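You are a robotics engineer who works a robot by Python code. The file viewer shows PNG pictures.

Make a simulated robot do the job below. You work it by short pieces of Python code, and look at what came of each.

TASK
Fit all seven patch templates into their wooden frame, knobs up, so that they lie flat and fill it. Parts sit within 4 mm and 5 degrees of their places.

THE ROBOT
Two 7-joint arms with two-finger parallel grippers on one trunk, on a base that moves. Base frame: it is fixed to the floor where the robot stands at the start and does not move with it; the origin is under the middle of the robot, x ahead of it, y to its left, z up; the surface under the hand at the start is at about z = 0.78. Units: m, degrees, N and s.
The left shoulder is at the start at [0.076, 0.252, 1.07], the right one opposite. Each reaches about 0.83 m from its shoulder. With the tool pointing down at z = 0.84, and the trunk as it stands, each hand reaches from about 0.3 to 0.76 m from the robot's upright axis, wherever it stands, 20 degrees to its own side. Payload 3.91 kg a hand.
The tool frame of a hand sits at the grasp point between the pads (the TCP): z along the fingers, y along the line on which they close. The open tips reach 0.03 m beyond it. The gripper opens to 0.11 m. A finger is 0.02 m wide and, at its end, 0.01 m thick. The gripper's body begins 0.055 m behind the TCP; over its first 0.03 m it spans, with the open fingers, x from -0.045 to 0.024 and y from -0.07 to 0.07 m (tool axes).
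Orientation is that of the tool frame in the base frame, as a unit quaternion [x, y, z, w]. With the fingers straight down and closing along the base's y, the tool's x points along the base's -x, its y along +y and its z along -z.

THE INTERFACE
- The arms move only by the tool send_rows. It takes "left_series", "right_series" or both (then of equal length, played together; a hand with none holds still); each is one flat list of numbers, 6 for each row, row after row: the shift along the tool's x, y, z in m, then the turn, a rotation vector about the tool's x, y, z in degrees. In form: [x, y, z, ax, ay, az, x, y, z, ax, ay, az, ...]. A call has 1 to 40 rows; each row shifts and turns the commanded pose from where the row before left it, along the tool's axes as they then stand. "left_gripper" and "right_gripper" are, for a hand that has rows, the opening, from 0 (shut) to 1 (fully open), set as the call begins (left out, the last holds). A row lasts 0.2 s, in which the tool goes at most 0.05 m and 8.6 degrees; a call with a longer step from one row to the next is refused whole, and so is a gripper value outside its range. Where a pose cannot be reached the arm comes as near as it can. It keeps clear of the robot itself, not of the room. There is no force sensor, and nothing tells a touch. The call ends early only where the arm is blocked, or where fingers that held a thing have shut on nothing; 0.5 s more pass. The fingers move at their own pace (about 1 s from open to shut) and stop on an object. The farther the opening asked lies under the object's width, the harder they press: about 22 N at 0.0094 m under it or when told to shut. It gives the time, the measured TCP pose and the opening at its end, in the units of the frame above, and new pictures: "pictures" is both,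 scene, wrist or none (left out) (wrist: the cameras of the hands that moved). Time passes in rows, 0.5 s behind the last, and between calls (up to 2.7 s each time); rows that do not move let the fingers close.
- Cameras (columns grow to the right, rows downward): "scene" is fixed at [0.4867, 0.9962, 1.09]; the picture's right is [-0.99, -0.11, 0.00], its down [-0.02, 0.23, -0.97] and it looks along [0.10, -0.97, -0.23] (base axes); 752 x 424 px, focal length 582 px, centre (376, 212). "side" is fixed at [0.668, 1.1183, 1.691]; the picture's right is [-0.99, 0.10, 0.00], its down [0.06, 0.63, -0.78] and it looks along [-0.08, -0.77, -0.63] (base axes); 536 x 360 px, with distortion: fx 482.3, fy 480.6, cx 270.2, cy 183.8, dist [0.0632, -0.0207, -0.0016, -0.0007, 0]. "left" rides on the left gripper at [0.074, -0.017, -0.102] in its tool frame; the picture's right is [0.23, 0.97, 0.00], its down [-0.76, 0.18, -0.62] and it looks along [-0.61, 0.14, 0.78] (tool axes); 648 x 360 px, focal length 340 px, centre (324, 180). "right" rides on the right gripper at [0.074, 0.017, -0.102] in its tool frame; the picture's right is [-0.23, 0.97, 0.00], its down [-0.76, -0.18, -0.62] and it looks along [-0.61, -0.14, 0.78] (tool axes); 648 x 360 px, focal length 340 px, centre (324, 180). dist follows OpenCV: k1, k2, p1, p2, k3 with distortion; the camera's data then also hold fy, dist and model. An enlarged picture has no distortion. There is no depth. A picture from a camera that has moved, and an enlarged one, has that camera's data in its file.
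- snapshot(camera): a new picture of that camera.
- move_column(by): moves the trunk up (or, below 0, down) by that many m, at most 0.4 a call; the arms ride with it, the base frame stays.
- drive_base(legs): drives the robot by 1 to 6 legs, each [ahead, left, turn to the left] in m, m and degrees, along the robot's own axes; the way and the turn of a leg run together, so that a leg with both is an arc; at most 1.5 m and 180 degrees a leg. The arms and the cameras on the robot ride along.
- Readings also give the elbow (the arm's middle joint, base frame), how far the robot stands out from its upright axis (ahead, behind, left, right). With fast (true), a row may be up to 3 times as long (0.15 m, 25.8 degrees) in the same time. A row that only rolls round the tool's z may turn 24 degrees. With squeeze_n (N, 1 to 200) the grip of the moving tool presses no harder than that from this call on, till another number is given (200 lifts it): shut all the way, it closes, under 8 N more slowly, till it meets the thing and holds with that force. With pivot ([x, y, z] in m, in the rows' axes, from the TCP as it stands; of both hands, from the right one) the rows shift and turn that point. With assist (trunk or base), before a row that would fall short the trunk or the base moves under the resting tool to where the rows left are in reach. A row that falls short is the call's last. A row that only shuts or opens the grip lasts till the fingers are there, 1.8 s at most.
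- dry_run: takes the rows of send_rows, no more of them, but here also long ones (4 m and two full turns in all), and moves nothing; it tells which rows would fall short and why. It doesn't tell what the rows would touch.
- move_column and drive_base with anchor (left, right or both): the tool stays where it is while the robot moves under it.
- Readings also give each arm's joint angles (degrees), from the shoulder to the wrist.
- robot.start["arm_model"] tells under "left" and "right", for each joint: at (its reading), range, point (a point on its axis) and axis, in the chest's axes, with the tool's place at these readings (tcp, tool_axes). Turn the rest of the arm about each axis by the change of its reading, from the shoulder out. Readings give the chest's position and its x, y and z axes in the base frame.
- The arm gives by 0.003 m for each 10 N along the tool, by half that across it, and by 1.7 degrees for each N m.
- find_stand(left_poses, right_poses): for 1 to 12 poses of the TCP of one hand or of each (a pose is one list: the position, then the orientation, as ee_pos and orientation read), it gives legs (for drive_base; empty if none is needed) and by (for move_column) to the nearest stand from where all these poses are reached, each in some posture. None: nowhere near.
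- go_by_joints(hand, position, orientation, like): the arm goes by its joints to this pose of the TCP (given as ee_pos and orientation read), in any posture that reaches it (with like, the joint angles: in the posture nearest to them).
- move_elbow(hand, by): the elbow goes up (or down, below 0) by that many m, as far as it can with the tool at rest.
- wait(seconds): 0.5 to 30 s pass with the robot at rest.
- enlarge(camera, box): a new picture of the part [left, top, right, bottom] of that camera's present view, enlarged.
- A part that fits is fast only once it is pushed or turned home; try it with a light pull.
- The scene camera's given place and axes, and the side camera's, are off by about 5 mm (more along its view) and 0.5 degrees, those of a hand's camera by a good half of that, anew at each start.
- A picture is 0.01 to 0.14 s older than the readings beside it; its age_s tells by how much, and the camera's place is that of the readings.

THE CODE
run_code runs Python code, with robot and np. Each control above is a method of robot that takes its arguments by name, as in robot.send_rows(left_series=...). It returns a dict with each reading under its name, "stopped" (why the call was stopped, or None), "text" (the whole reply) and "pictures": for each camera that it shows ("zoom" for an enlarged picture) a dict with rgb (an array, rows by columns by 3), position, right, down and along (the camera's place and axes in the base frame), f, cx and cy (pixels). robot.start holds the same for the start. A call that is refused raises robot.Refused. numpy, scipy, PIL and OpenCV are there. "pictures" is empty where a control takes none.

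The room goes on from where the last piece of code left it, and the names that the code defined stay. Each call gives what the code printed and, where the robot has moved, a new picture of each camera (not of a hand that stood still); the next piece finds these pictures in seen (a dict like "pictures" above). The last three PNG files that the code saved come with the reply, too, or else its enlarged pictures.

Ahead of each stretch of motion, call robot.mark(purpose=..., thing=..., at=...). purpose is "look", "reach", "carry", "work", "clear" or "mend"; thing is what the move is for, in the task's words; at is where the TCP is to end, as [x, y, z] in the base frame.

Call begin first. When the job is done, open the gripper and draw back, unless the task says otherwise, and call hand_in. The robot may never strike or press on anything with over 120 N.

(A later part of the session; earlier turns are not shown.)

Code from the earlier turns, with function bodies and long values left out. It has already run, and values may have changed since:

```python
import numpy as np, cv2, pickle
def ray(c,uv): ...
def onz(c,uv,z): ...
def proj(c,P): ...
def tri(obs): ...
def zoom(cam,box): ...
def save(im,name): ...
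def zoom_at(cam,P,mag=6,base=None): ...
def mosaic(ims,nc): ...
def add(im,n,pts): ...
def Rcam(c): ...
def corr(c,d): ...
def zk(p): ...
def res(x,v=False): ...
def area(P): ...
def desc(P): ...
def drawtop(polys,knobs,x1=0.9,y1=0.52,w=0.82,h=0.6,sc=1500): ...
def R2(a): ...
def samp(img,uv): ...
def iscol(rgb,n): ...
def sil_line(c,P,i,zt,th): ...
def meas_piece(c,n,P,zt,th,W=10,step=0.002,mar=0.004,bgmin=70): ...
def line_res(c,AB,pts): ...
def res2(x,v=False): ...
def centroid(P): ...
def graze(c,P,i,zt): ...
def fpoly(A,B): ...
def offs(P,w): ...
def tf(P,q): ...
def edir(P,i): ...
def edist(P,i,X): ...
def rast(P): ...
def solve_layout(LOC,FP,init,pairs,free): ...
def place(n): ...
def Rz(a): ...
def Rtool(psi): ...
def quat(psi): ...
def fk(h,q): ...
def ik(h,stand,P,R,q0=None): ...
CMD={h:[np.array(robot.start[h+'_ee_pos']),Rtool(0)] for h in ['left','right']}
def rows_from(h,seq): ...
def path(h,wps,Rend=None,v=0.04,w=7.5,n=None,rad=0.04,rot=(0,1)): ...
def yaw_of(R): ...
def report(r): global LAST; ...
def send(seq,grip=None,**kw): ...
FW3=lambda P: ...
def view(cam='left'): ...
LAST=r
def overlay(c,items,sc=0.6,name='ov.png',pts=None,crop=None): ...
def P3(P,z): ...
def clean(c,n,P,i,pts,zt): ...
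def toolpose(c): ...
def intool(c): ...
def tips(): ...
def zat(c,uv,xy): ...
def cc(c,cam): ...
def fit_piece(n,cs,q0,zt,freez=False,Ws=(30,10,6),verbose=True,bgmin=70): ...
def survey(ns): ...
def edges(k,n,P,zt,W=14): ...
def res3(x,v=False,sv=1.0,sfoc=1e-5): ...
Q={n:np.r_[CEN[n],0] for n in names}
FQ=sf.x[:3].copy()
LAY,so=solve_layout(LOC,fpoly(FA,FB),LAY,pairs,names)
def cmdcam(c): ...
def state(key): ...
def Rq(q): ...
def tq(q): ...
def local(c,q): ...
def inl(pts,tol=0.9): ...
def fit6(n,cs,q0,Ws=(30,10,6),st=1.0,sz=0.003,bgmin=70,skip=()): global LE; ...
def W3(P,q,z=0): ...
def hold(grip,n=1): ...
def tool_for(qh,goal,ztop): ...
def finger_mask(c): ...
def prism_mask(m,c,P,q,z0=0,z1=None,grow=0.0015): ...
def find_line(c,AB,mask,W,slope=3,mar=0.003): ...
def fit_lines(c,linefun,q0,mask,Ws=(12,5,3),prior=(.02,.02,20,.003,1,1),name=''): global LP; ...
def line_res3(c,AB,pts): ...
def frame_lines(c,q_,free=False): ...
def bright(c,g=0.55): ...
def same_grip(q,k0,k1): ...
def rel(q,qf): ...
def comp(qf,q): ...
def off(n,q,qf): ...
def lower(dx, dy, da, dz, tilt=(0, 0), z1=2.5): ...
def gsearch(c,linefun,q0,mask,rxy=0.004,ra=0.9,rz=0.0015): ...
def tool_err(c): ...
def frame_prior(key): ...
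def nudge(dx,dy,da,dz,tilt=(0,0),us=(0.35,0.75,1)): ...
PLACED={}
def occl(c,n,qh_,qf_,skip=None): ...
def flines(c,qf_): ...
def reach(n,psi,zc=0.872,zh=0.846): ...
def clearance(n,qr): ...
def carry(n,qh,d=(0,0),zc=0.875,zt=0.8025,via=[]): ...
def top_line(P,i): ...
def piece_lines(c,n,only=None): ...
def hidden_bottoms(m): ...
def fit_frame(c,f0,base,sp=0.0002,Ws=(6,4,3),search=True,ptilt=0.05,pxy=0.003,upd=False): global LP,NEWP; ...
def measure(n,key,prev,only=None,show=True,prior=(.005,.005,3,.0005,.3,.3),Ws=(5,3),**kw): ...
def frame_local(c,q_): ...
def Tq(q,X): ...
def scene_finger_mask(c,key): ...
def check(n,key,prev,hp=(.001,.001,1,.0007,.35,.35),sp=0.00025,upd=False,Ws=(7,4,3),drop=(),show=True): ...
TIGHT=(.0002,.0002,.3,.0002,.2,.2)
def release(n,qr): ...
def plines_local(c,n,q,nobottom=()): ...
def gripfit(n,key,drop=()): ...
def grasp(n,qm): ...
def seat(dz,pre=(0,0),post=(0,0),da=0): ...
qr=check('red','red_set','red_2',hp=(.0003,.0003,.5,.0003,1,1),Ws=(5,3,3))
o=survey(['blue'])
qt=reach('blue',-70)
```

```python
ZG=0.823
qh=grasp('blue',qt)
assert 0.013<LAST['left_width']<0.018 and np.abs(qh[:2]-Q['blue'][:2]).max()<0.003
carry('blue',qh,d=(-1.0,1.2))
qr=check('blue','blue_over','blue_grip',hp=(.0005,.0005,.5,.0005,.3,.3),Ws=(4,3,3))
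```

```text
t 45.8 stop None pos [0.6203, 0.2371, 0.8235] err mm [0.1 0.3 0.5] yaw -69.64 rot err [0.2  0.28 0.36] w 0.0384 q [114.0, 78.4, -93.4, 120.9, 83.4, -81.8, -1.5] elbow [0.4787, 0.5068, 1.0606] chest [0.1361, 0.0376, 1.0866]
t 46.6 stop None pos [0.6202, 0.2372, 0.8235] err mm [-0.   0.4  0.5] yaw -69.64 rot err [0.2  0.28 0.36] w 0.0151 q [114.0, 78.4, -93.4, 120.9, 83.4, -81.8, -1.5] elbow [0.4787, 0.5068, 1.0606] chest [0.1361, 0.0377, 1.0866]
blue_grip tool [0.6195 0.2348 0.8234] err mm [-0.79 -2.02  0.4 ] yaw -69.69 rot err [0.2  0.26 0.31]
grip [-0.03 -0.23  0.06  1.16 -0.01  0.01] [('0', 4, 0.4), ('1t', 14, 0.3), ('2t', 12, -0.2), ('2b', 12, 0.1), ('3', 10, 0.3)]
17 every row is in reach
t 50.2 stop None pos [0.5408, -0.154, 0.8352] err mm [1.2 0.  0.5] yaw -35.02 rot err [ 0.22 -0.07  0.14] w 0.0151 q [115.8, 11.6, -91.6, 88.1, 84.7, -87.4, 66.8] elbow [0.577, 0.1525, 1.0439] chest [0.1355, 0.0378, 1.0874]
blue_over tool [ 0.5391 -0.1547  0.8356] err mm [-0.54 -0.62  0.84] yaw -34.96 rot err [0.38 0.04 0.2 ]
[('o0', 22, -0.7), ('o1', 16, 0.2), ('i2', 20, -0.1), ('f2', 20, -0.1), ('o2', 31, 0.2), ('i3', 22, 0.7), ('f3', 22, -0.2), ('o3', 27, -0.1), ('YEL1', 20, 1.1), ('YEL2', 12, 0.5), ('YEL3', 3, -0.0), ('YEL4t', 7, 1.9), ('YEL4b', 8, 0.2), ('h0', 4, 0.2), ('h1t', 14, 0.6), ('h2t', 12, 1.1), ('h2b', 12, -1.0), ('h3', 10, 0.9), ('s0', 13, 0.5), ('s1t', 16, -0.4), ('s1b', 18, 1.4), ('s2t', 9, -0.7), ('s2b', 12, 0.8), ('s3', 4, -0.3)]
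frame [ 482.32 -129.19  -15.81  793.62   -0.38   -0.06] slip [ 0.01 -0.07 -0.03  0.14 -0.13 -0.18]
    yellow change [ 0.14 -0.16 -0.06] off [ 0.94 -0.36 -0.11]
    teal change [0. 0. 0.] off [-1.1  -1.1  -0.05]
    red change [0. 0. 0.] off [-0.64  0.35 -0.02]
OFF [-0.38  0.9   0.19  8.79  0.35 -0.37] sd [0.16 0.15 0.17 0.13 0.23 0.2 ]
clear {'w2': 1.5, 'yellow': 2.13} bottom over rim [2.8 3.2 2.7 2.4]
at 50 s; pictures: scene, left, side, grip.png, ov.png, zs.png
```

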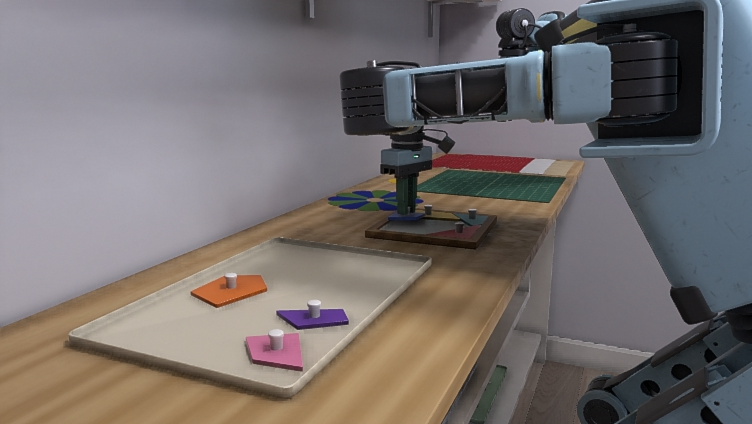

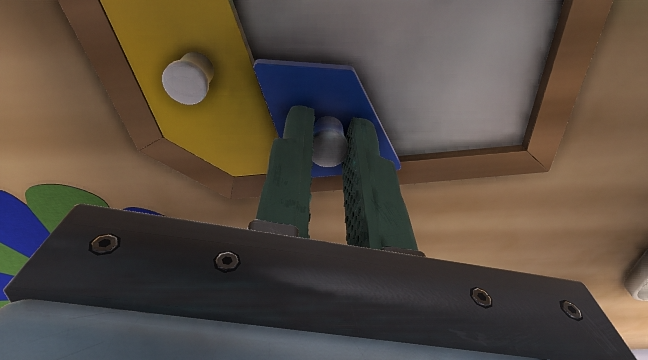

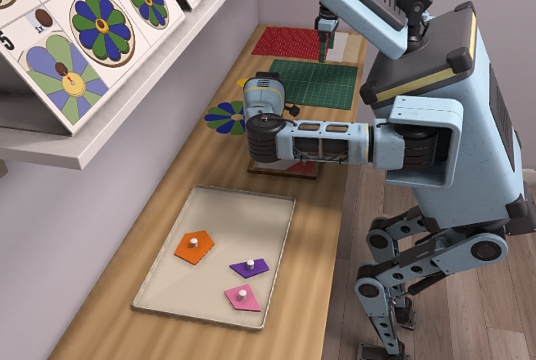

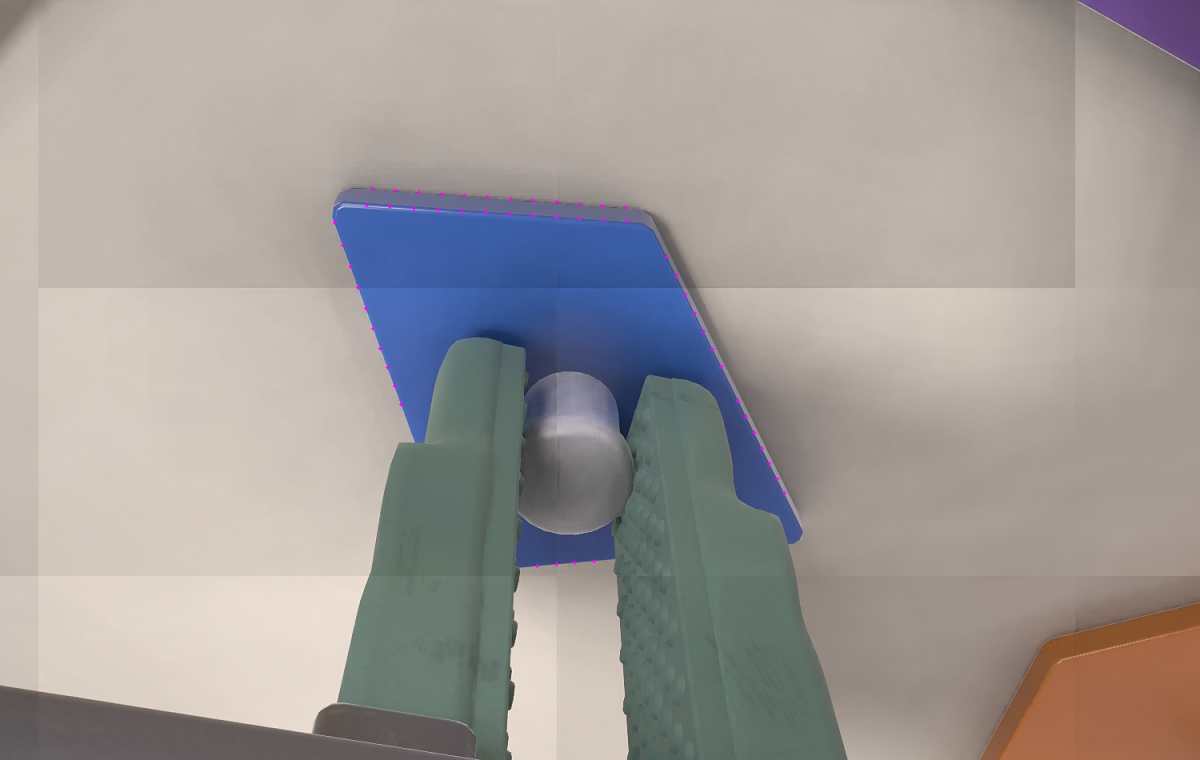

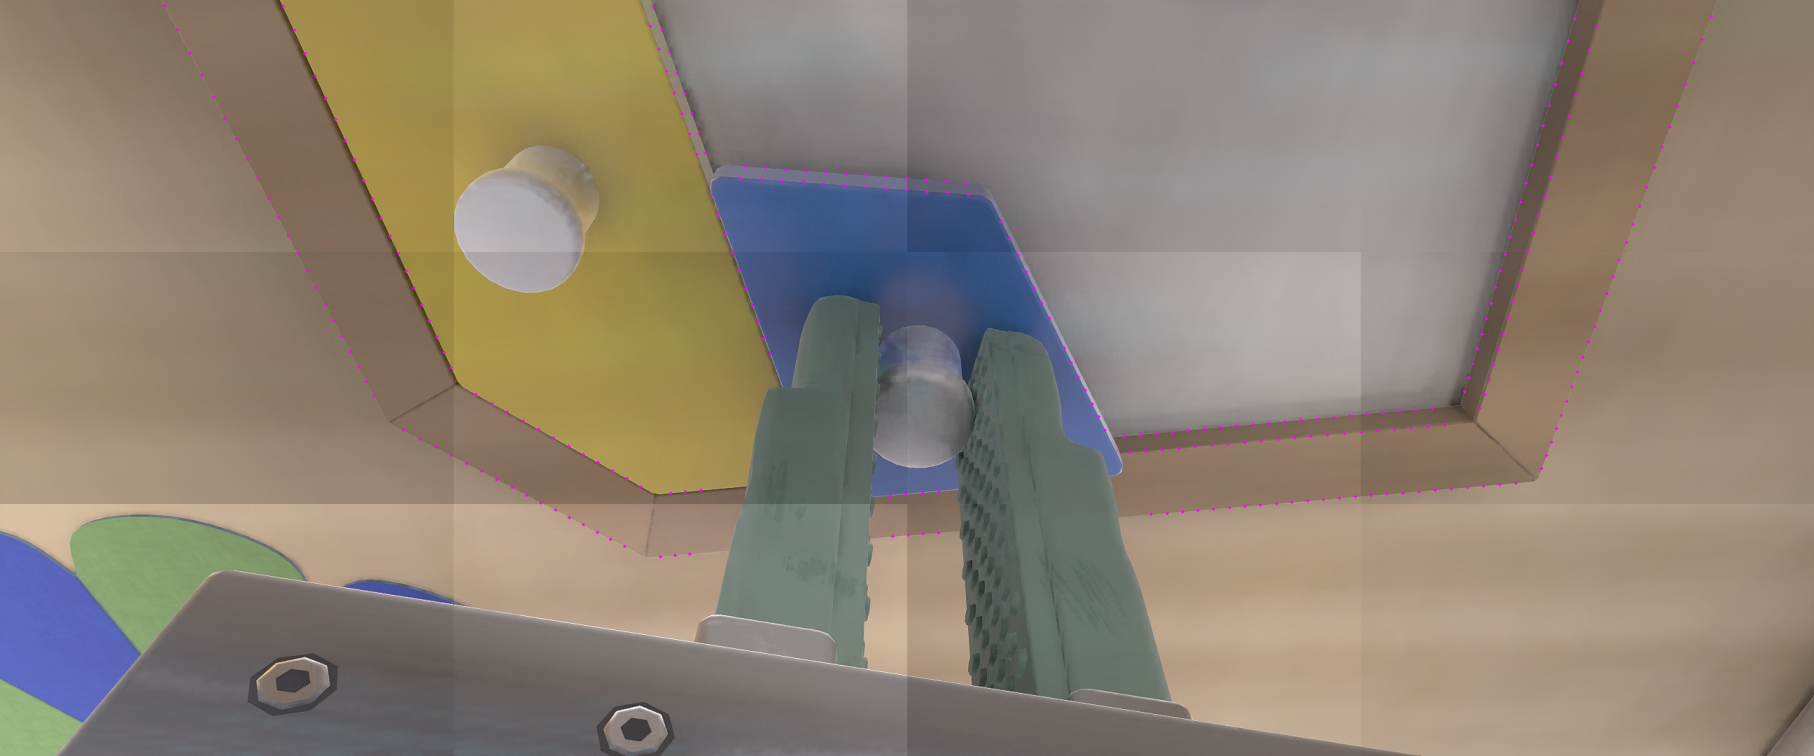

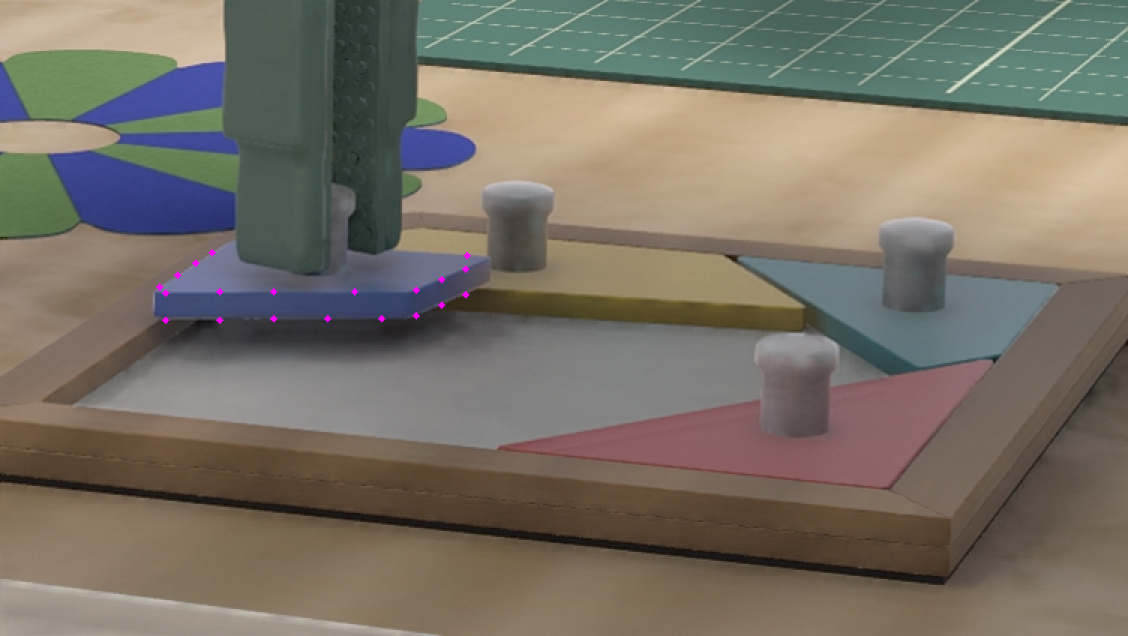

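```python
seat(8.6,post=(1.3,-2.1),da=-0.15)
qr=check('blue','blue_set','blue_over',hp=(.0003,.0003,.5,.0003,1,1),Ws=(5,3,3))
```

```text
t 51.5 stop None pos [0.5411, -0.1552, 0.8261] err mm [ 0.8  1.2 -0. ] yaw -35.02 rot err [0.14 0.07 0.29] w 0.0151 q [115.0, 11.2, -91.9, 87.3, 84.0, -86.8, 66.4] elbow [0.5712, 0.1495, 1.038] chest [0.1354, 0.038, 1.0874]
blue_set tool [ 0.5404 -0.1583  0.828 ] err mm [ 0.05 -1.89  1.89] yaw -34.96 rot err [0.29 0.11 0.35]
[('o0', 22, -0.6), ('o1', 16, 0.2), ('i2', 20, 0.0), ('f2', 20, -0.2), ('o2', 31, -0.1), ('i3', 23, 0.8), ('f3', 22, -0.2), ('o3', 27, -0.2), ('YEL1', 20, 1.1), ('YEL2', 12, 0.5), ('YEL3', 3, -0.0), ('YEL4t', 7, 2.0), ('YEL4b', 7, 0.1), ('h0', 4, 0.6), ('h1t', 14, 0.6), ('h2t', 12, 1.1), ('h2b', 12, -1.0), ('h3', 10, 0.8), ('s0', 13, -0.2), ('s1t', 14, -0.2), ('s1b', 18, 0.5), ('s2t', 12, 0.1), ('s2b', 12, -0.1), ('s3', 5, -0.1)]
frame [ 482.78 -129.56  -15.99  793.04   -0.36   -0.15] slip [-0.04  0.03 -0.06 -0.07 -0.26  0.42]
    yellow change [ 0.13 -0.16 -0.05] off [ 0.93 -0.36 -0.1 ]
    teal change [0. 0. 0.] off [-1.1  -1.1  -0.05]
    red change [0. 0. 0.] off [-0.64  0.35 -0.02]
OFF [ 0.34 -0.69  0.17  0.62 -0.05  0.03] sd [0.15 0.14 0.17 0.11 0.26 0.2 ]
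clear {'w2': 0.78, 'yellow': 0.48} bottom over rim [-5.4 -5.4 -5.4 -5.3]
at 52 s; pictures: scene, left, side, ov.png, zs.png
```

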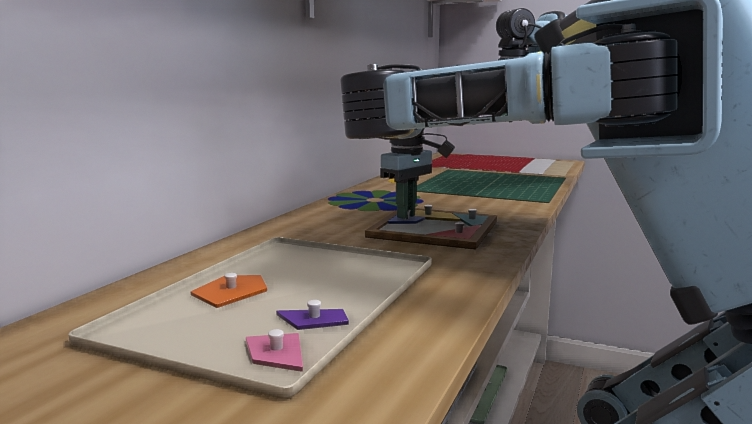

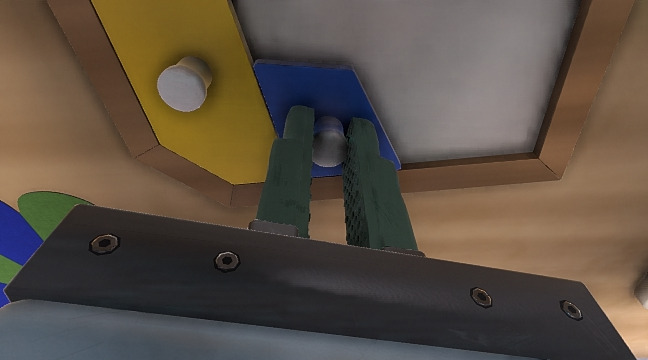

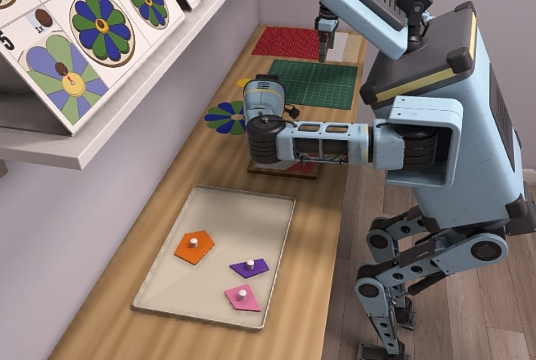

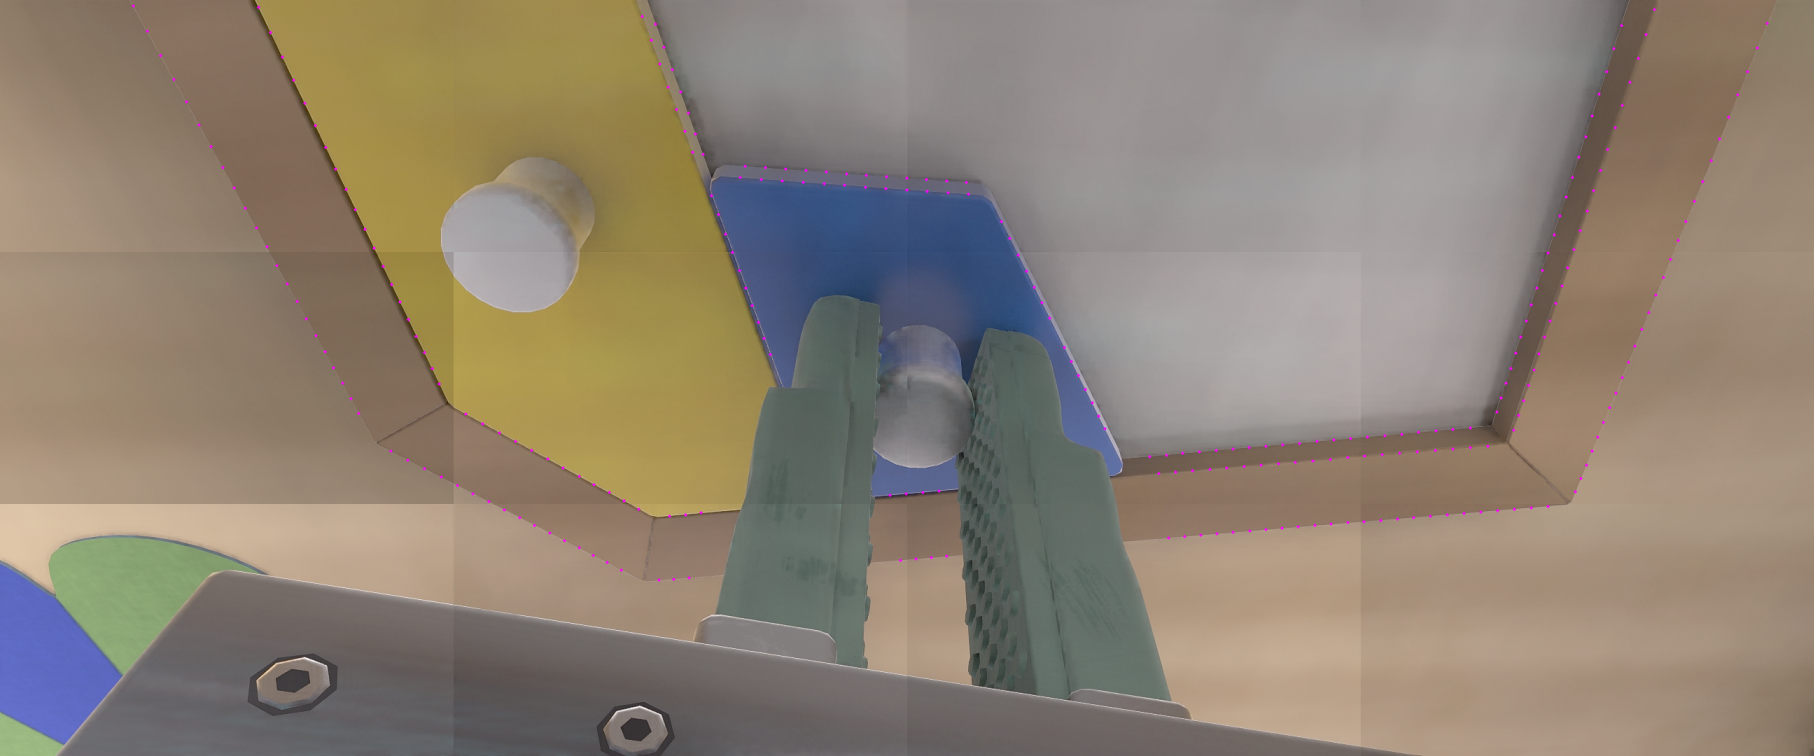

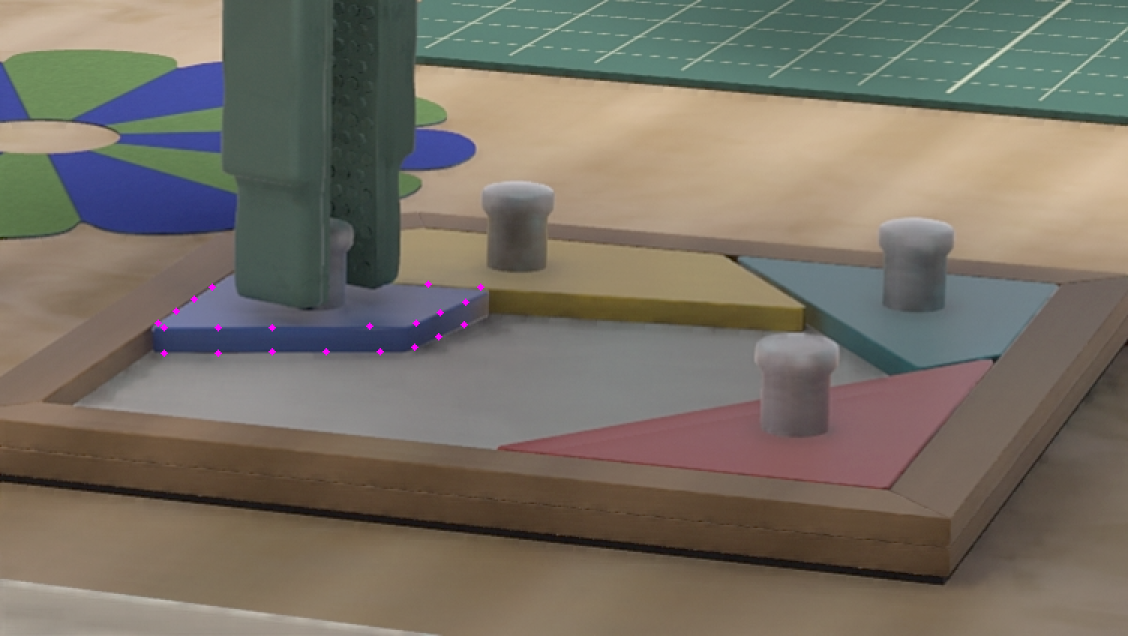

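```python
PLACED['yellow'][:3]=LAY['yellow']+[0.0009,-0.00035,-0.08]
release('blue',qr)
o=survey(['purple'])
assert np.abs(o['purple'][:2]-Q['purple'][:2]).max()<0.002
qt=reach('purple',25)
```

```text
t 52.1 stop None pos [0.5395, -0.155, 0.8254] err mm [-0.8  1.4 -0.7] yaw -35.02 rot err [0.14 0.07 0.29] w 0.0384 q [114.9, 11.2, -92.0, 87.3, 83.9, -86.7, 66.5] elbow [0.5712, 0.1495, 1.038] chest [0.1355, 0.0378, 1.0874]
purple [ 0.6301  0.3317 -0.0683  0.7898] rms 0.22 [(0, 0, 44, -0.1), (0, 2, 37, -0.3), (0, 3, 20, 0.2), (1, 0, 42, -0.2), (1, 2, 35, 0.1), (1, 3, 20, -0.2)]
   shift [-0.04  0.07 -0.07]
15 every row is in reach
t 55.4 stop None pos [0.6284, 0.332, 0.8458] err mm [-1.8  0.4 -0.2] yaw 24.96 rot err [-0.19  0.31 -0.04] w 0.0384 q [111.8, 92.3, -86.8, 118.4, 87.6, -84.0, 76.2] elbow [0.4135, 0.5528, 1.0693] chest [0.1365, 0.0366, 1.0818]
purple_hover tool [0.6277 0.3308 0.8452] err mm [-2.48 -0.78 -0.75] yaw 24.92 rot err [-0.24  0.35 -0.08]
purple [632.6  331.23   0.16 791.04   0.     0.38] sd [0.05 0.06 0.09 0.17 0.18 0.15] [('0t', 13, 0.43, 0.1), ('1', 12, 0.44, -0.1), ('2', 20, 0.37, 0.1), ('3t', 11, 0.37, -0.1)]
  vs known [ 2.42 -0.4   0.16  1.21  0.    0.38]
at 55 s; pictures: scene, left, side, ov.png
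```

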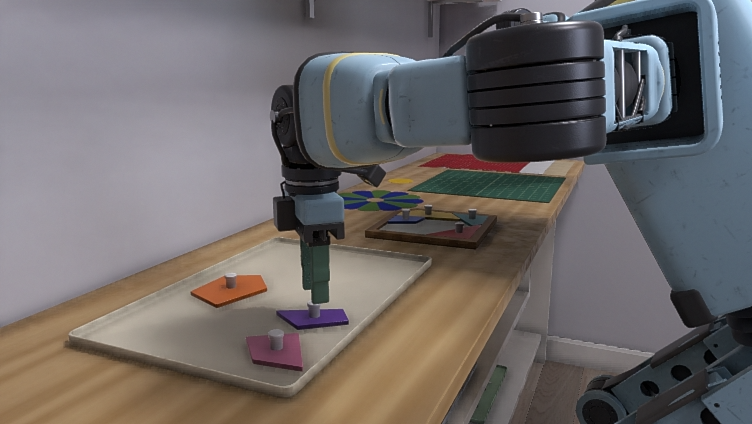

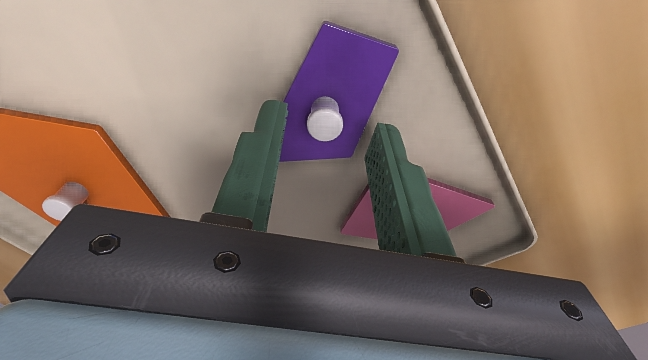

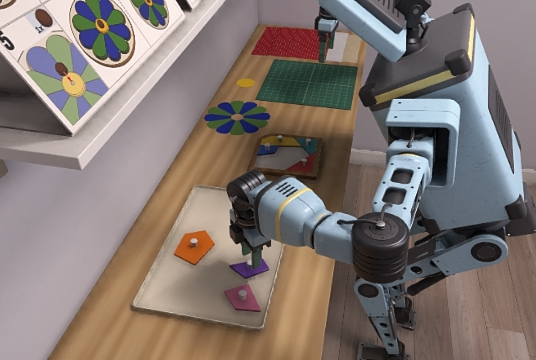

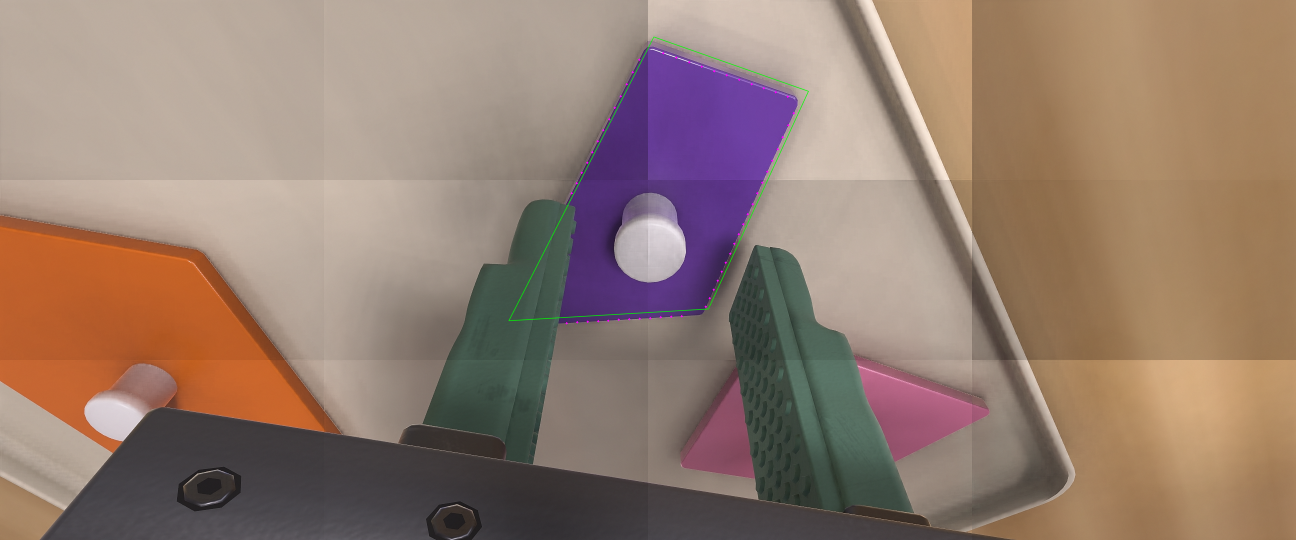

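```python
qh=grasp('purple',qt)
assert 0.013<LAST['left_width']<0.018 and np.abs(qh[:2]-Q['purple'][:2]).max()<0.004
carry('purple',qh,d=(-1.5,-0.1))
qr=check('purple','purple_over','purple_grip',hp=(.0005,.0005,.5,.0005,.3,.3),Ws=(4,3,3))
```

```text
t 56.5 stop None pos [0.6311, 0.3322, 0.8245] err mm [-0.3  0.8  1.5] yaw 24.96 rot err [-0.19  0.31 -0.04] w 0.0384 q [109.3, 91.4, -88.4, 117.4, 85.6, -80.3, 76.3] elbow [0.4173, 0.5509, 1.0673] chest [0.1365, 0.0367, 1.0819]
t 57.3 stop None pos [0.6311, 0.3322, 0.8246] err mm [-0.3  0.8  1.6] yaw 25.41 rot err [-0.27  0.17  0.41] w 0.0157 q [109.3, 91.4, -88.3, 117.4, 85.6, -80.3, 76.8] elbow [0.4173, 0.5509, 1.0673] chest [0.1364, 0.0367, 1.0819]
purple_grip tool [0.63   0.3324 0.8226] err mm [-1.36  0.94 -0.38] yaw 25.37 rot err [-0.15  0.35  0.37]
grip [ 0.36 -0.1  -0.06  1.28  0.01  0.03] [('0t', 16, 0.9), ('1', 4, -0.5), ('2', 10, 1.0), ('3t', 11, -0.2)]
23 every row is in reach
t 62.0 stop None pos [0.56, -0.0984, 0.8341] err mm [ 1.7  0.  -0.6] yaw -99.98 rot err [ 0.   -0.    0.18] w 0.0157 q [116.4, 21.6, -91.0, 97.4, 84.8, -87.7, 1.0] elbow [0.5894, 0.2066, 1.0412] chest [0.1365, 0.0367, 1.0814]
purple_over tool [ 0.5579 -0.0999  0.8348] err mm [-0.42 -1.53  0.1 ] yaw -99.97 rot err [0.08 0.02 0.19]
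[('o2', 20, 0.4), ('i3', 21, -0.0), ('TEA1t', 12, 0.9), ('TEA2', 6, -0.1), ('TEA3', 10, 0.7), ('RED2t', 38, 0.1), ('BLU0', 6, 1.6), ('BLU2t', 9, 0.5), ('h0t', 16, 0.8), ('h1', 4, -1.0), ('h2', 10, 0.3), ('h3t', 11, -0.3), ('s0t', 21, -1.2), ('s0b', 27, 0.3), ('s2', 10, 1.2), ('s3t', 11, -0.1), ('s3b', 11, 1.2)]
frame [ 482.67 -128.52  -15.87  793.84   -0.05   -0.05] slip [ 0.03  0.17  0.02  0.5   0.04 -0.07]
    yellow change [0. 0. 0.] off [ 0.9  -0.35 -0.08]
    teal change [-0.07  0.38 -0.07] off [-1.17 -0.72 -0.12]
    red change [ 0.11 -0.08  0.03] off [-0.53  0.27  0.01]
    blue change [ 0.14  0.06 -0.04] off [ 0.48 -0.63  0.12]
OFF [-1.38 -0.78  0.3   9.12 -0.21 -0.13] sd [0.14 0.11 0.14 0.15 0.18 0.24]
clear {'w2': 2.47, 'w3': 1.83, 'blue': 1.12} bottom over rim [3.  3.2 3.3 3. ]
at 62 s; pictures: scene, left, side, grip.png, ov.png, zs.png
```

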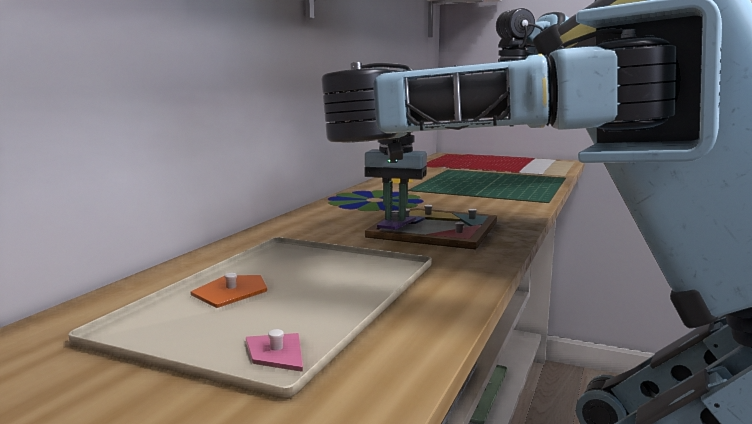

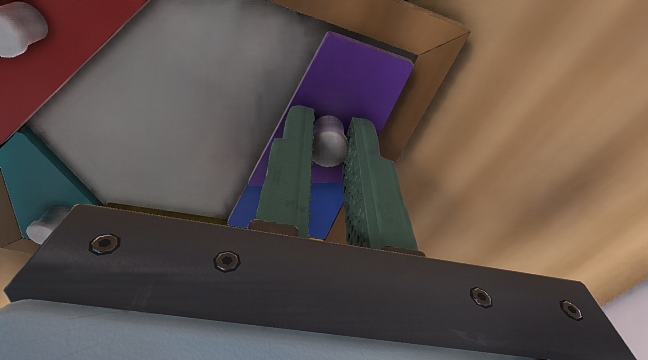

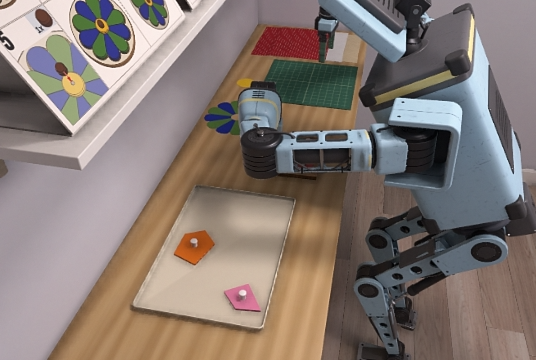

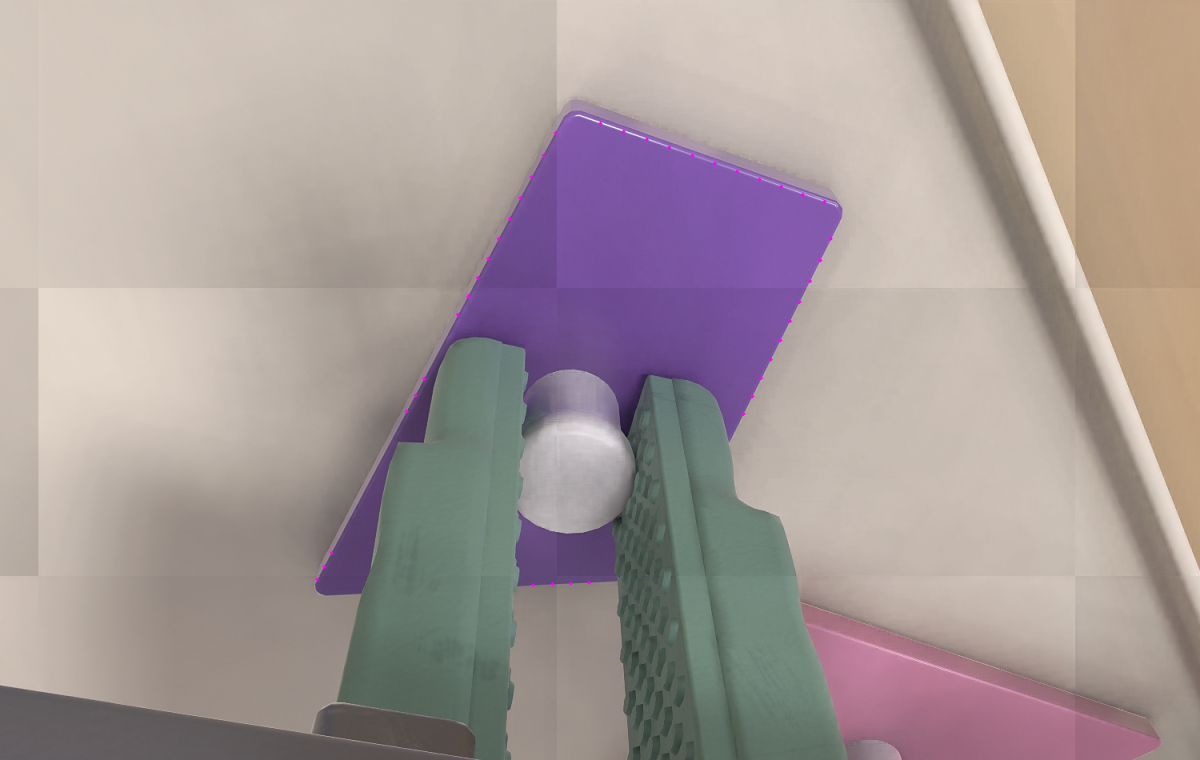

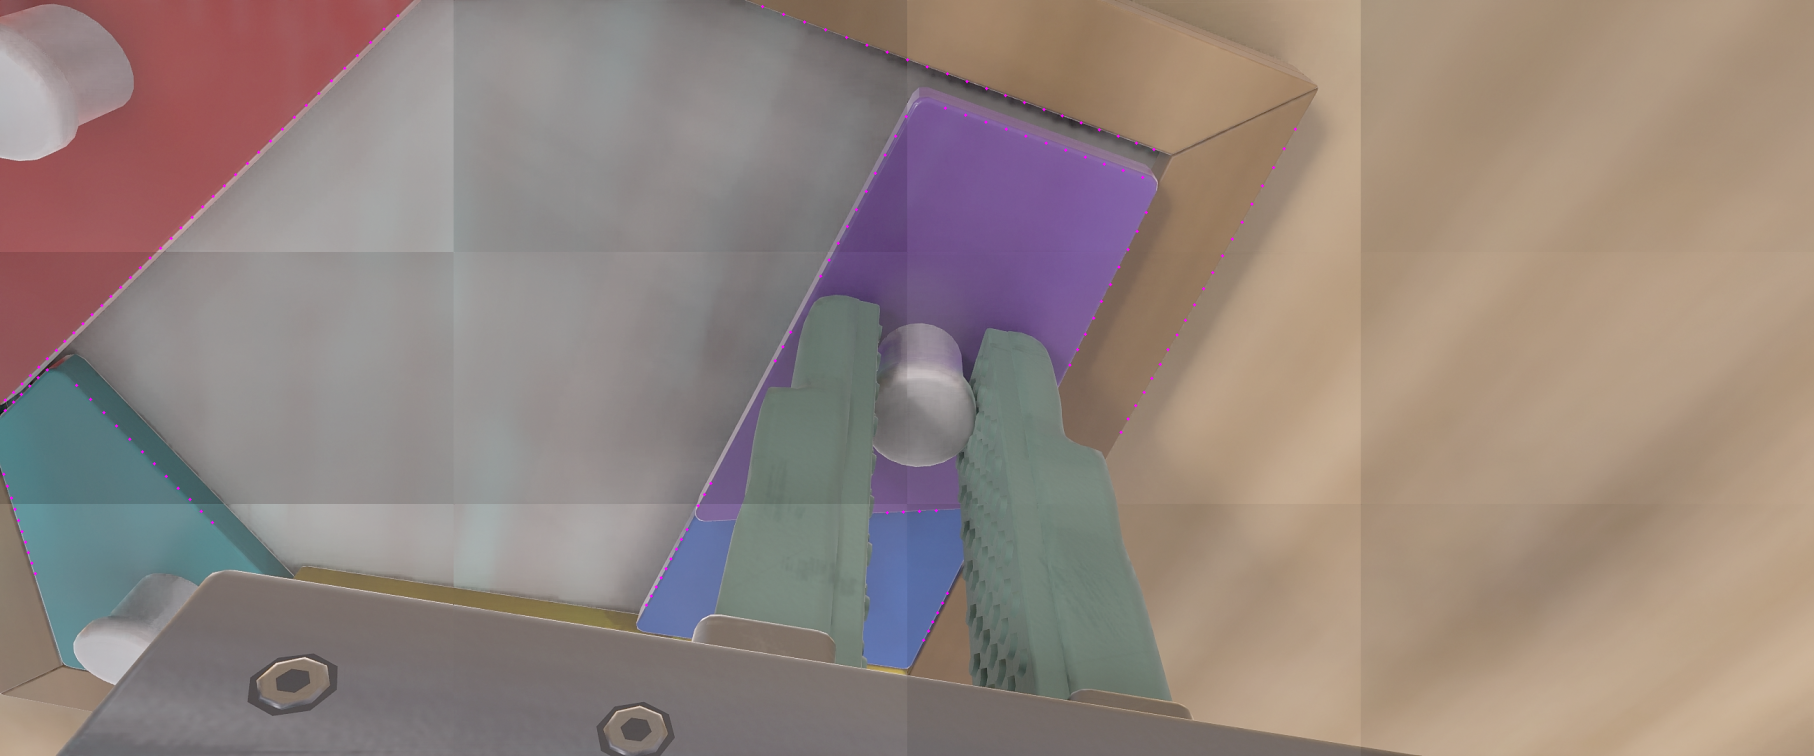

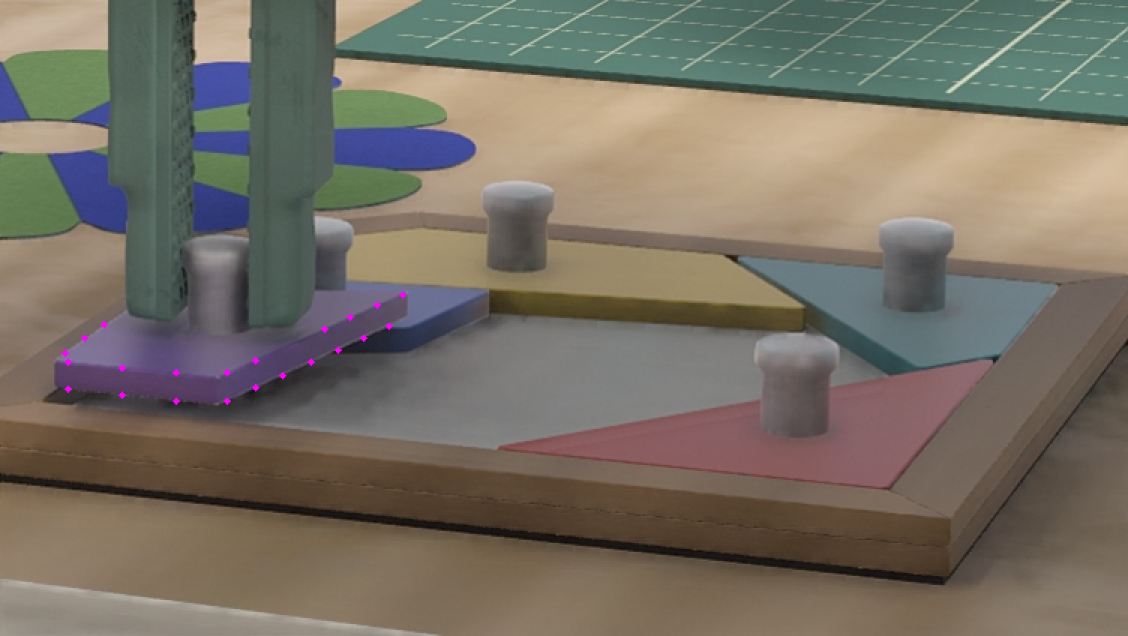

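```python
seat(8.9,post=(2.4,1.3),da=-0.25)
qr=check('purple','purple_set','purple_over',hp=(.0003,.0003,.5,.0003,1,1),Ws=(5,3,3))
```

```text
t 63.5 stop None pos [0.5621, -0.0971, 0.826] err mm [1.1 0.7 0.2] yaw -99.98 rot err [ 0.   -0.    0.43] w 0.0157 q [115.6, 21.8, -91.4, 97.0, 84.0, -87.1, 0.5] elbow [0.5909, 0.2095, 1.0355] chest [0.1364, 0.0366, 1.0814]
purple_set tool [ 0.5609 -0.0986  0.8275] err mm [-0.12 -0.85  1.7 ] yaw -100.04 rot err [0.08 0.04 0.37]
[('o2', 19, -0.2), ('i3', 10, -0.0), ('TEA1t', 8, 0.4), ('RED2t', 35, 0.0), ('BLU0', 5, 1.1), ('BLU2t', 7, 0.6), ('h0t', 16, 0.2), ('h1', 4, 0.5), ('h2', 10, 0.3), ('h3t', 11, 0.2), ('s0t', 20, -0.1), ('s0b', 27, -0.0), ('s1', 6, 0.0), ('s2', 10, -0.1), ('s3t', 11, 0.3)]
frame [ 482.82 -128.87  -15.95  792.85   -0.04   -0.17] slip [ 0.16  0.4  -0.05 -0.16 -0.56 -0.07]
    yellow change [-0. -0. -0.] off [ 0.9  -0.35 -0.08]
    teal change [ 0.13  0.09 -0.07] off [-0.97 -1.01 -0.12]
    red change [ 0.04 -0.03 -0.07] off [-0.6   0.32 -0.1 ]
    blue change [ 0.02  0.06 -0.06] off [ 0.36 -0.63  0.11]
OFF [ 0.74  1.37  0.09  0.88 -0.77 -0.23] sd [0.14 0.13 0.15 0.12 0.16 0.29]
clear {'w2': 0.43, 'w3': -0.23, 'blue': 2.46} bottom over rim [-5.7 -4.6 -4.7 -5.6]
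at 64 s; pictures: scene, left, side, ov.png, zs.png
```

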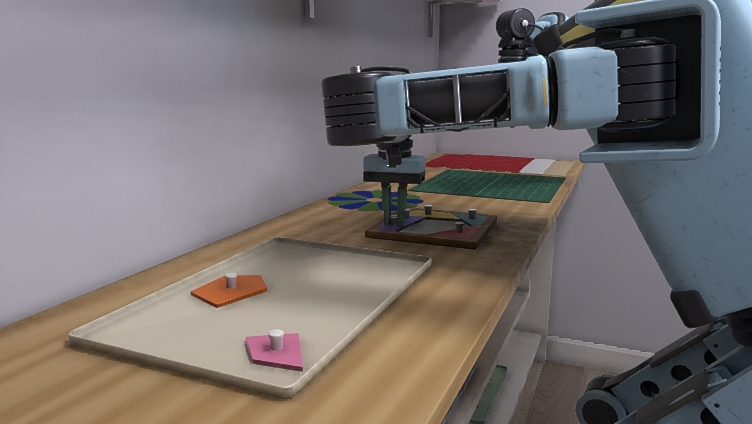

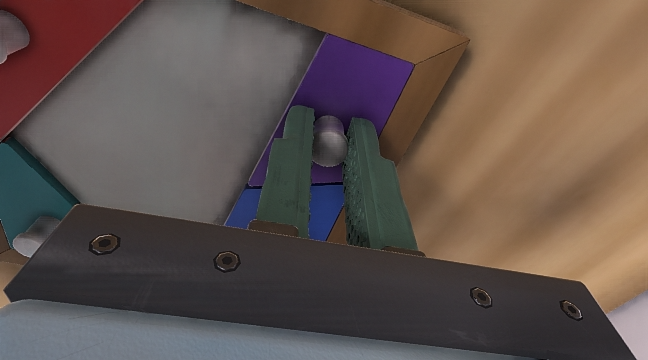

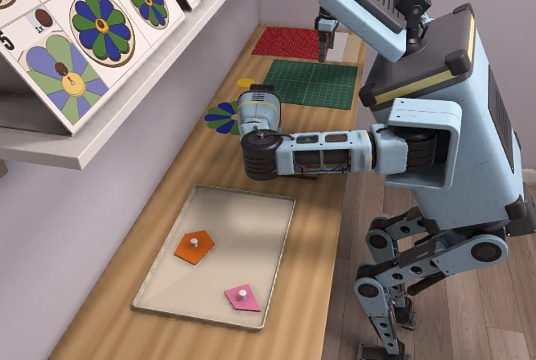

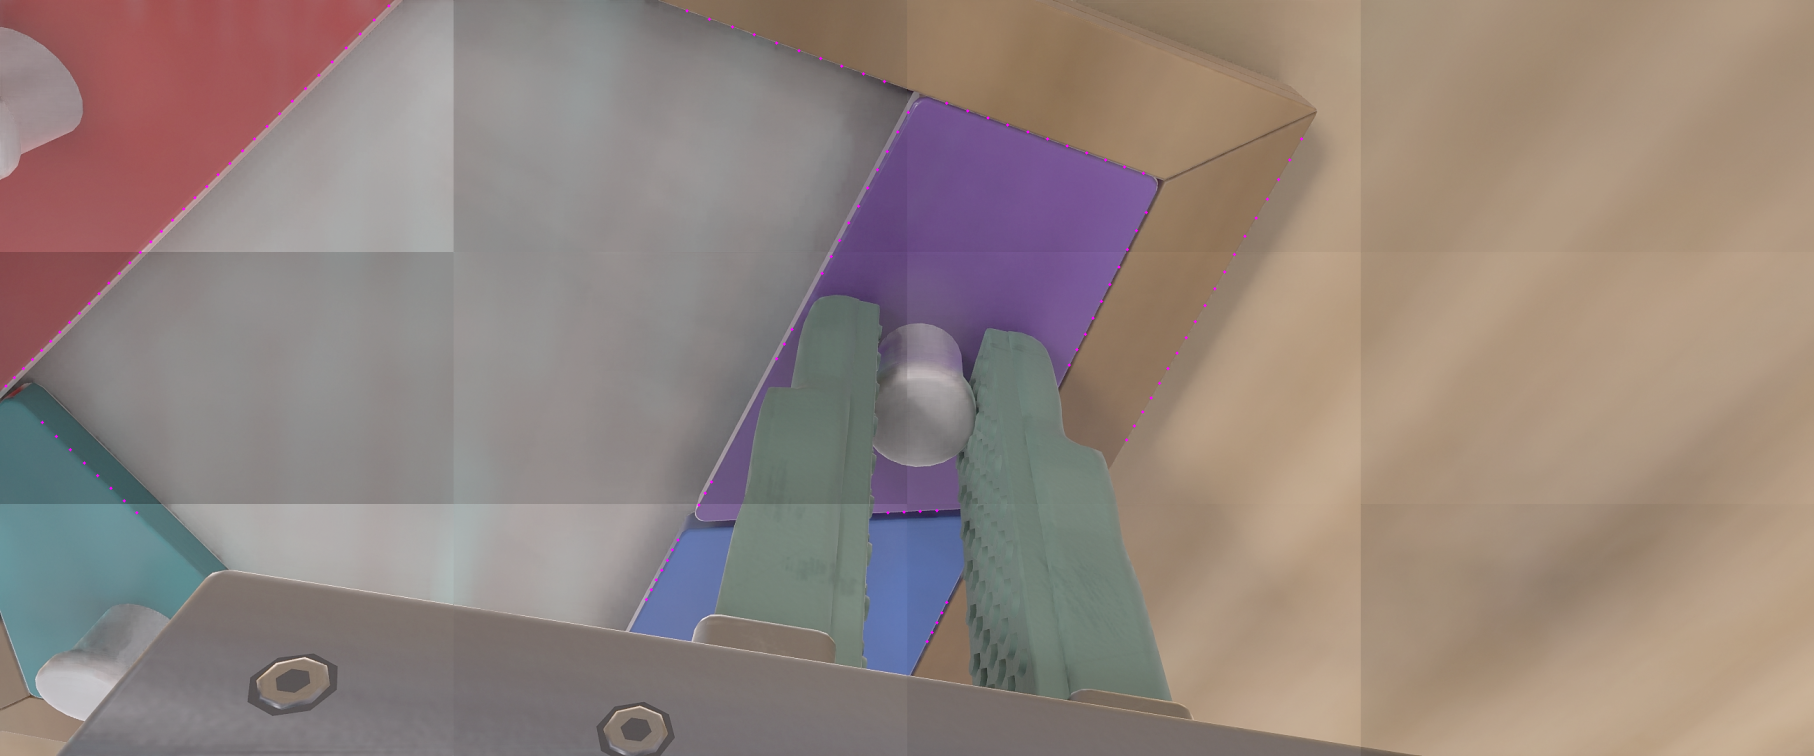

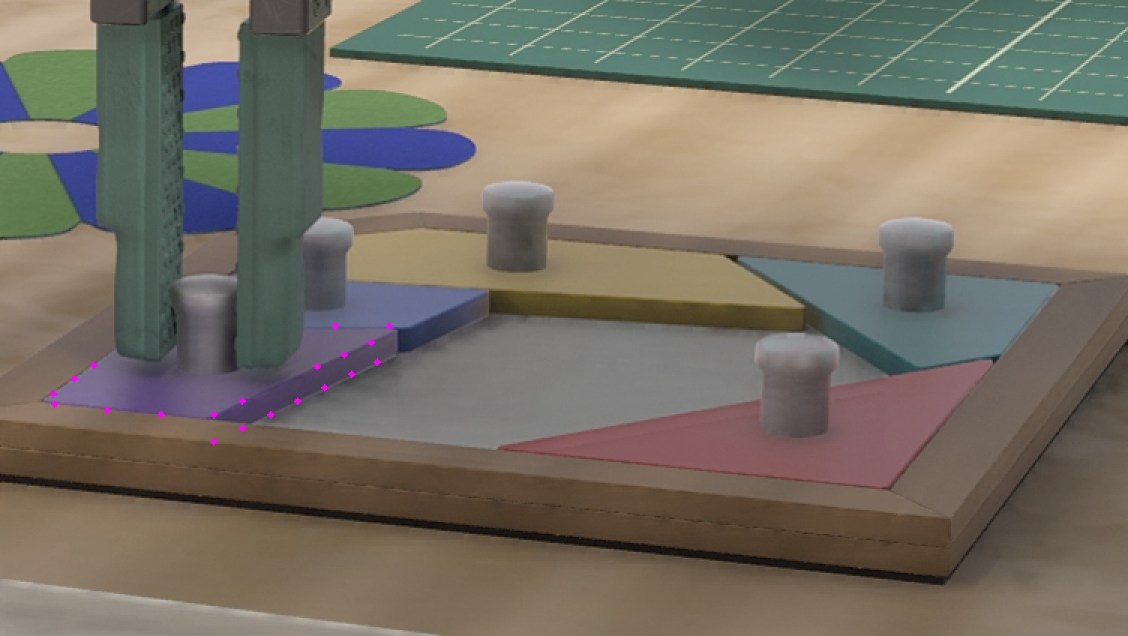

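```python
release('purple',LAY['purple']+[0.00074,0.0011,0.05])
o=survey(['pink'])
assert np.abs(o['pink'][:2]-Q['pink'][:2]).max()<0.002
qt=reach('pink',-95)
save(zoom('scene',[371,185,496,255])['rgb'],'zs.png')
```

```text
t 64.1 stop None pos [0.5621, -0.0972, 0.8257] err mm [ 1.1  0.6 -0.1] yaw -100.39 rot err [0.09 0.07 0.02] w 0.0374 q [115.6, 21.8, -91.4, 96.8, 84.0, -87.1, -0.1] elbow [0.585, 0.2098, 1.0363] chest [0.1365, 0.0367, 1.0814]
pink [0.6546 0.4199 0.1107 0.7898] rms 3.17 [(0, 0, 24, 0.5), (0, 3, 50, 0.2), (1, 0, 36, 0.7), (1, 2, 34, 7.5), (1, 3, 50, -0.1)]
   shift [ 0.07 -0.33  0.11]
16 every row is in reach
t 67.7 stop None pos [0.6535, 0.4218, 0.8463] err mm [-1.   1.5  0.3] yaw -95.03 rot err [-0.07  0.25 -0.03] w 0.0374 q [115.4, 98.0, -90.3, 106.8, 89.2, -83.7, -61.1] elbow [0.3852, 0.5666, 1.0735] chest [0.1372, 0.0367, 1.079]
pink_hover tool [0.6544 0.4197 0.8466] err mm [-0.14 -0.6   0.58] yaw -95.11 rot err [-0.11  0.32 -0.11]
pink [655.37 420.14  -0.04 790.85  -0.05  -0.  ] sd [0.03 0.05 0.06 0.13 0.13 0.18] [('0', 12, 0.2, -0.0), ('1', 11, 0.3, 0.0), ('2t', 18, 0.22, 0.1), ('2b', 18, 0.27, -0.1), ('3', 16, 0.11, 0.0)]
  vs known [ 0.86 -0.12 -0.04  1.02 -0.05 -0.  ]
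at 68 s; pictures: scene, left, side, ov.png, zs.png
```

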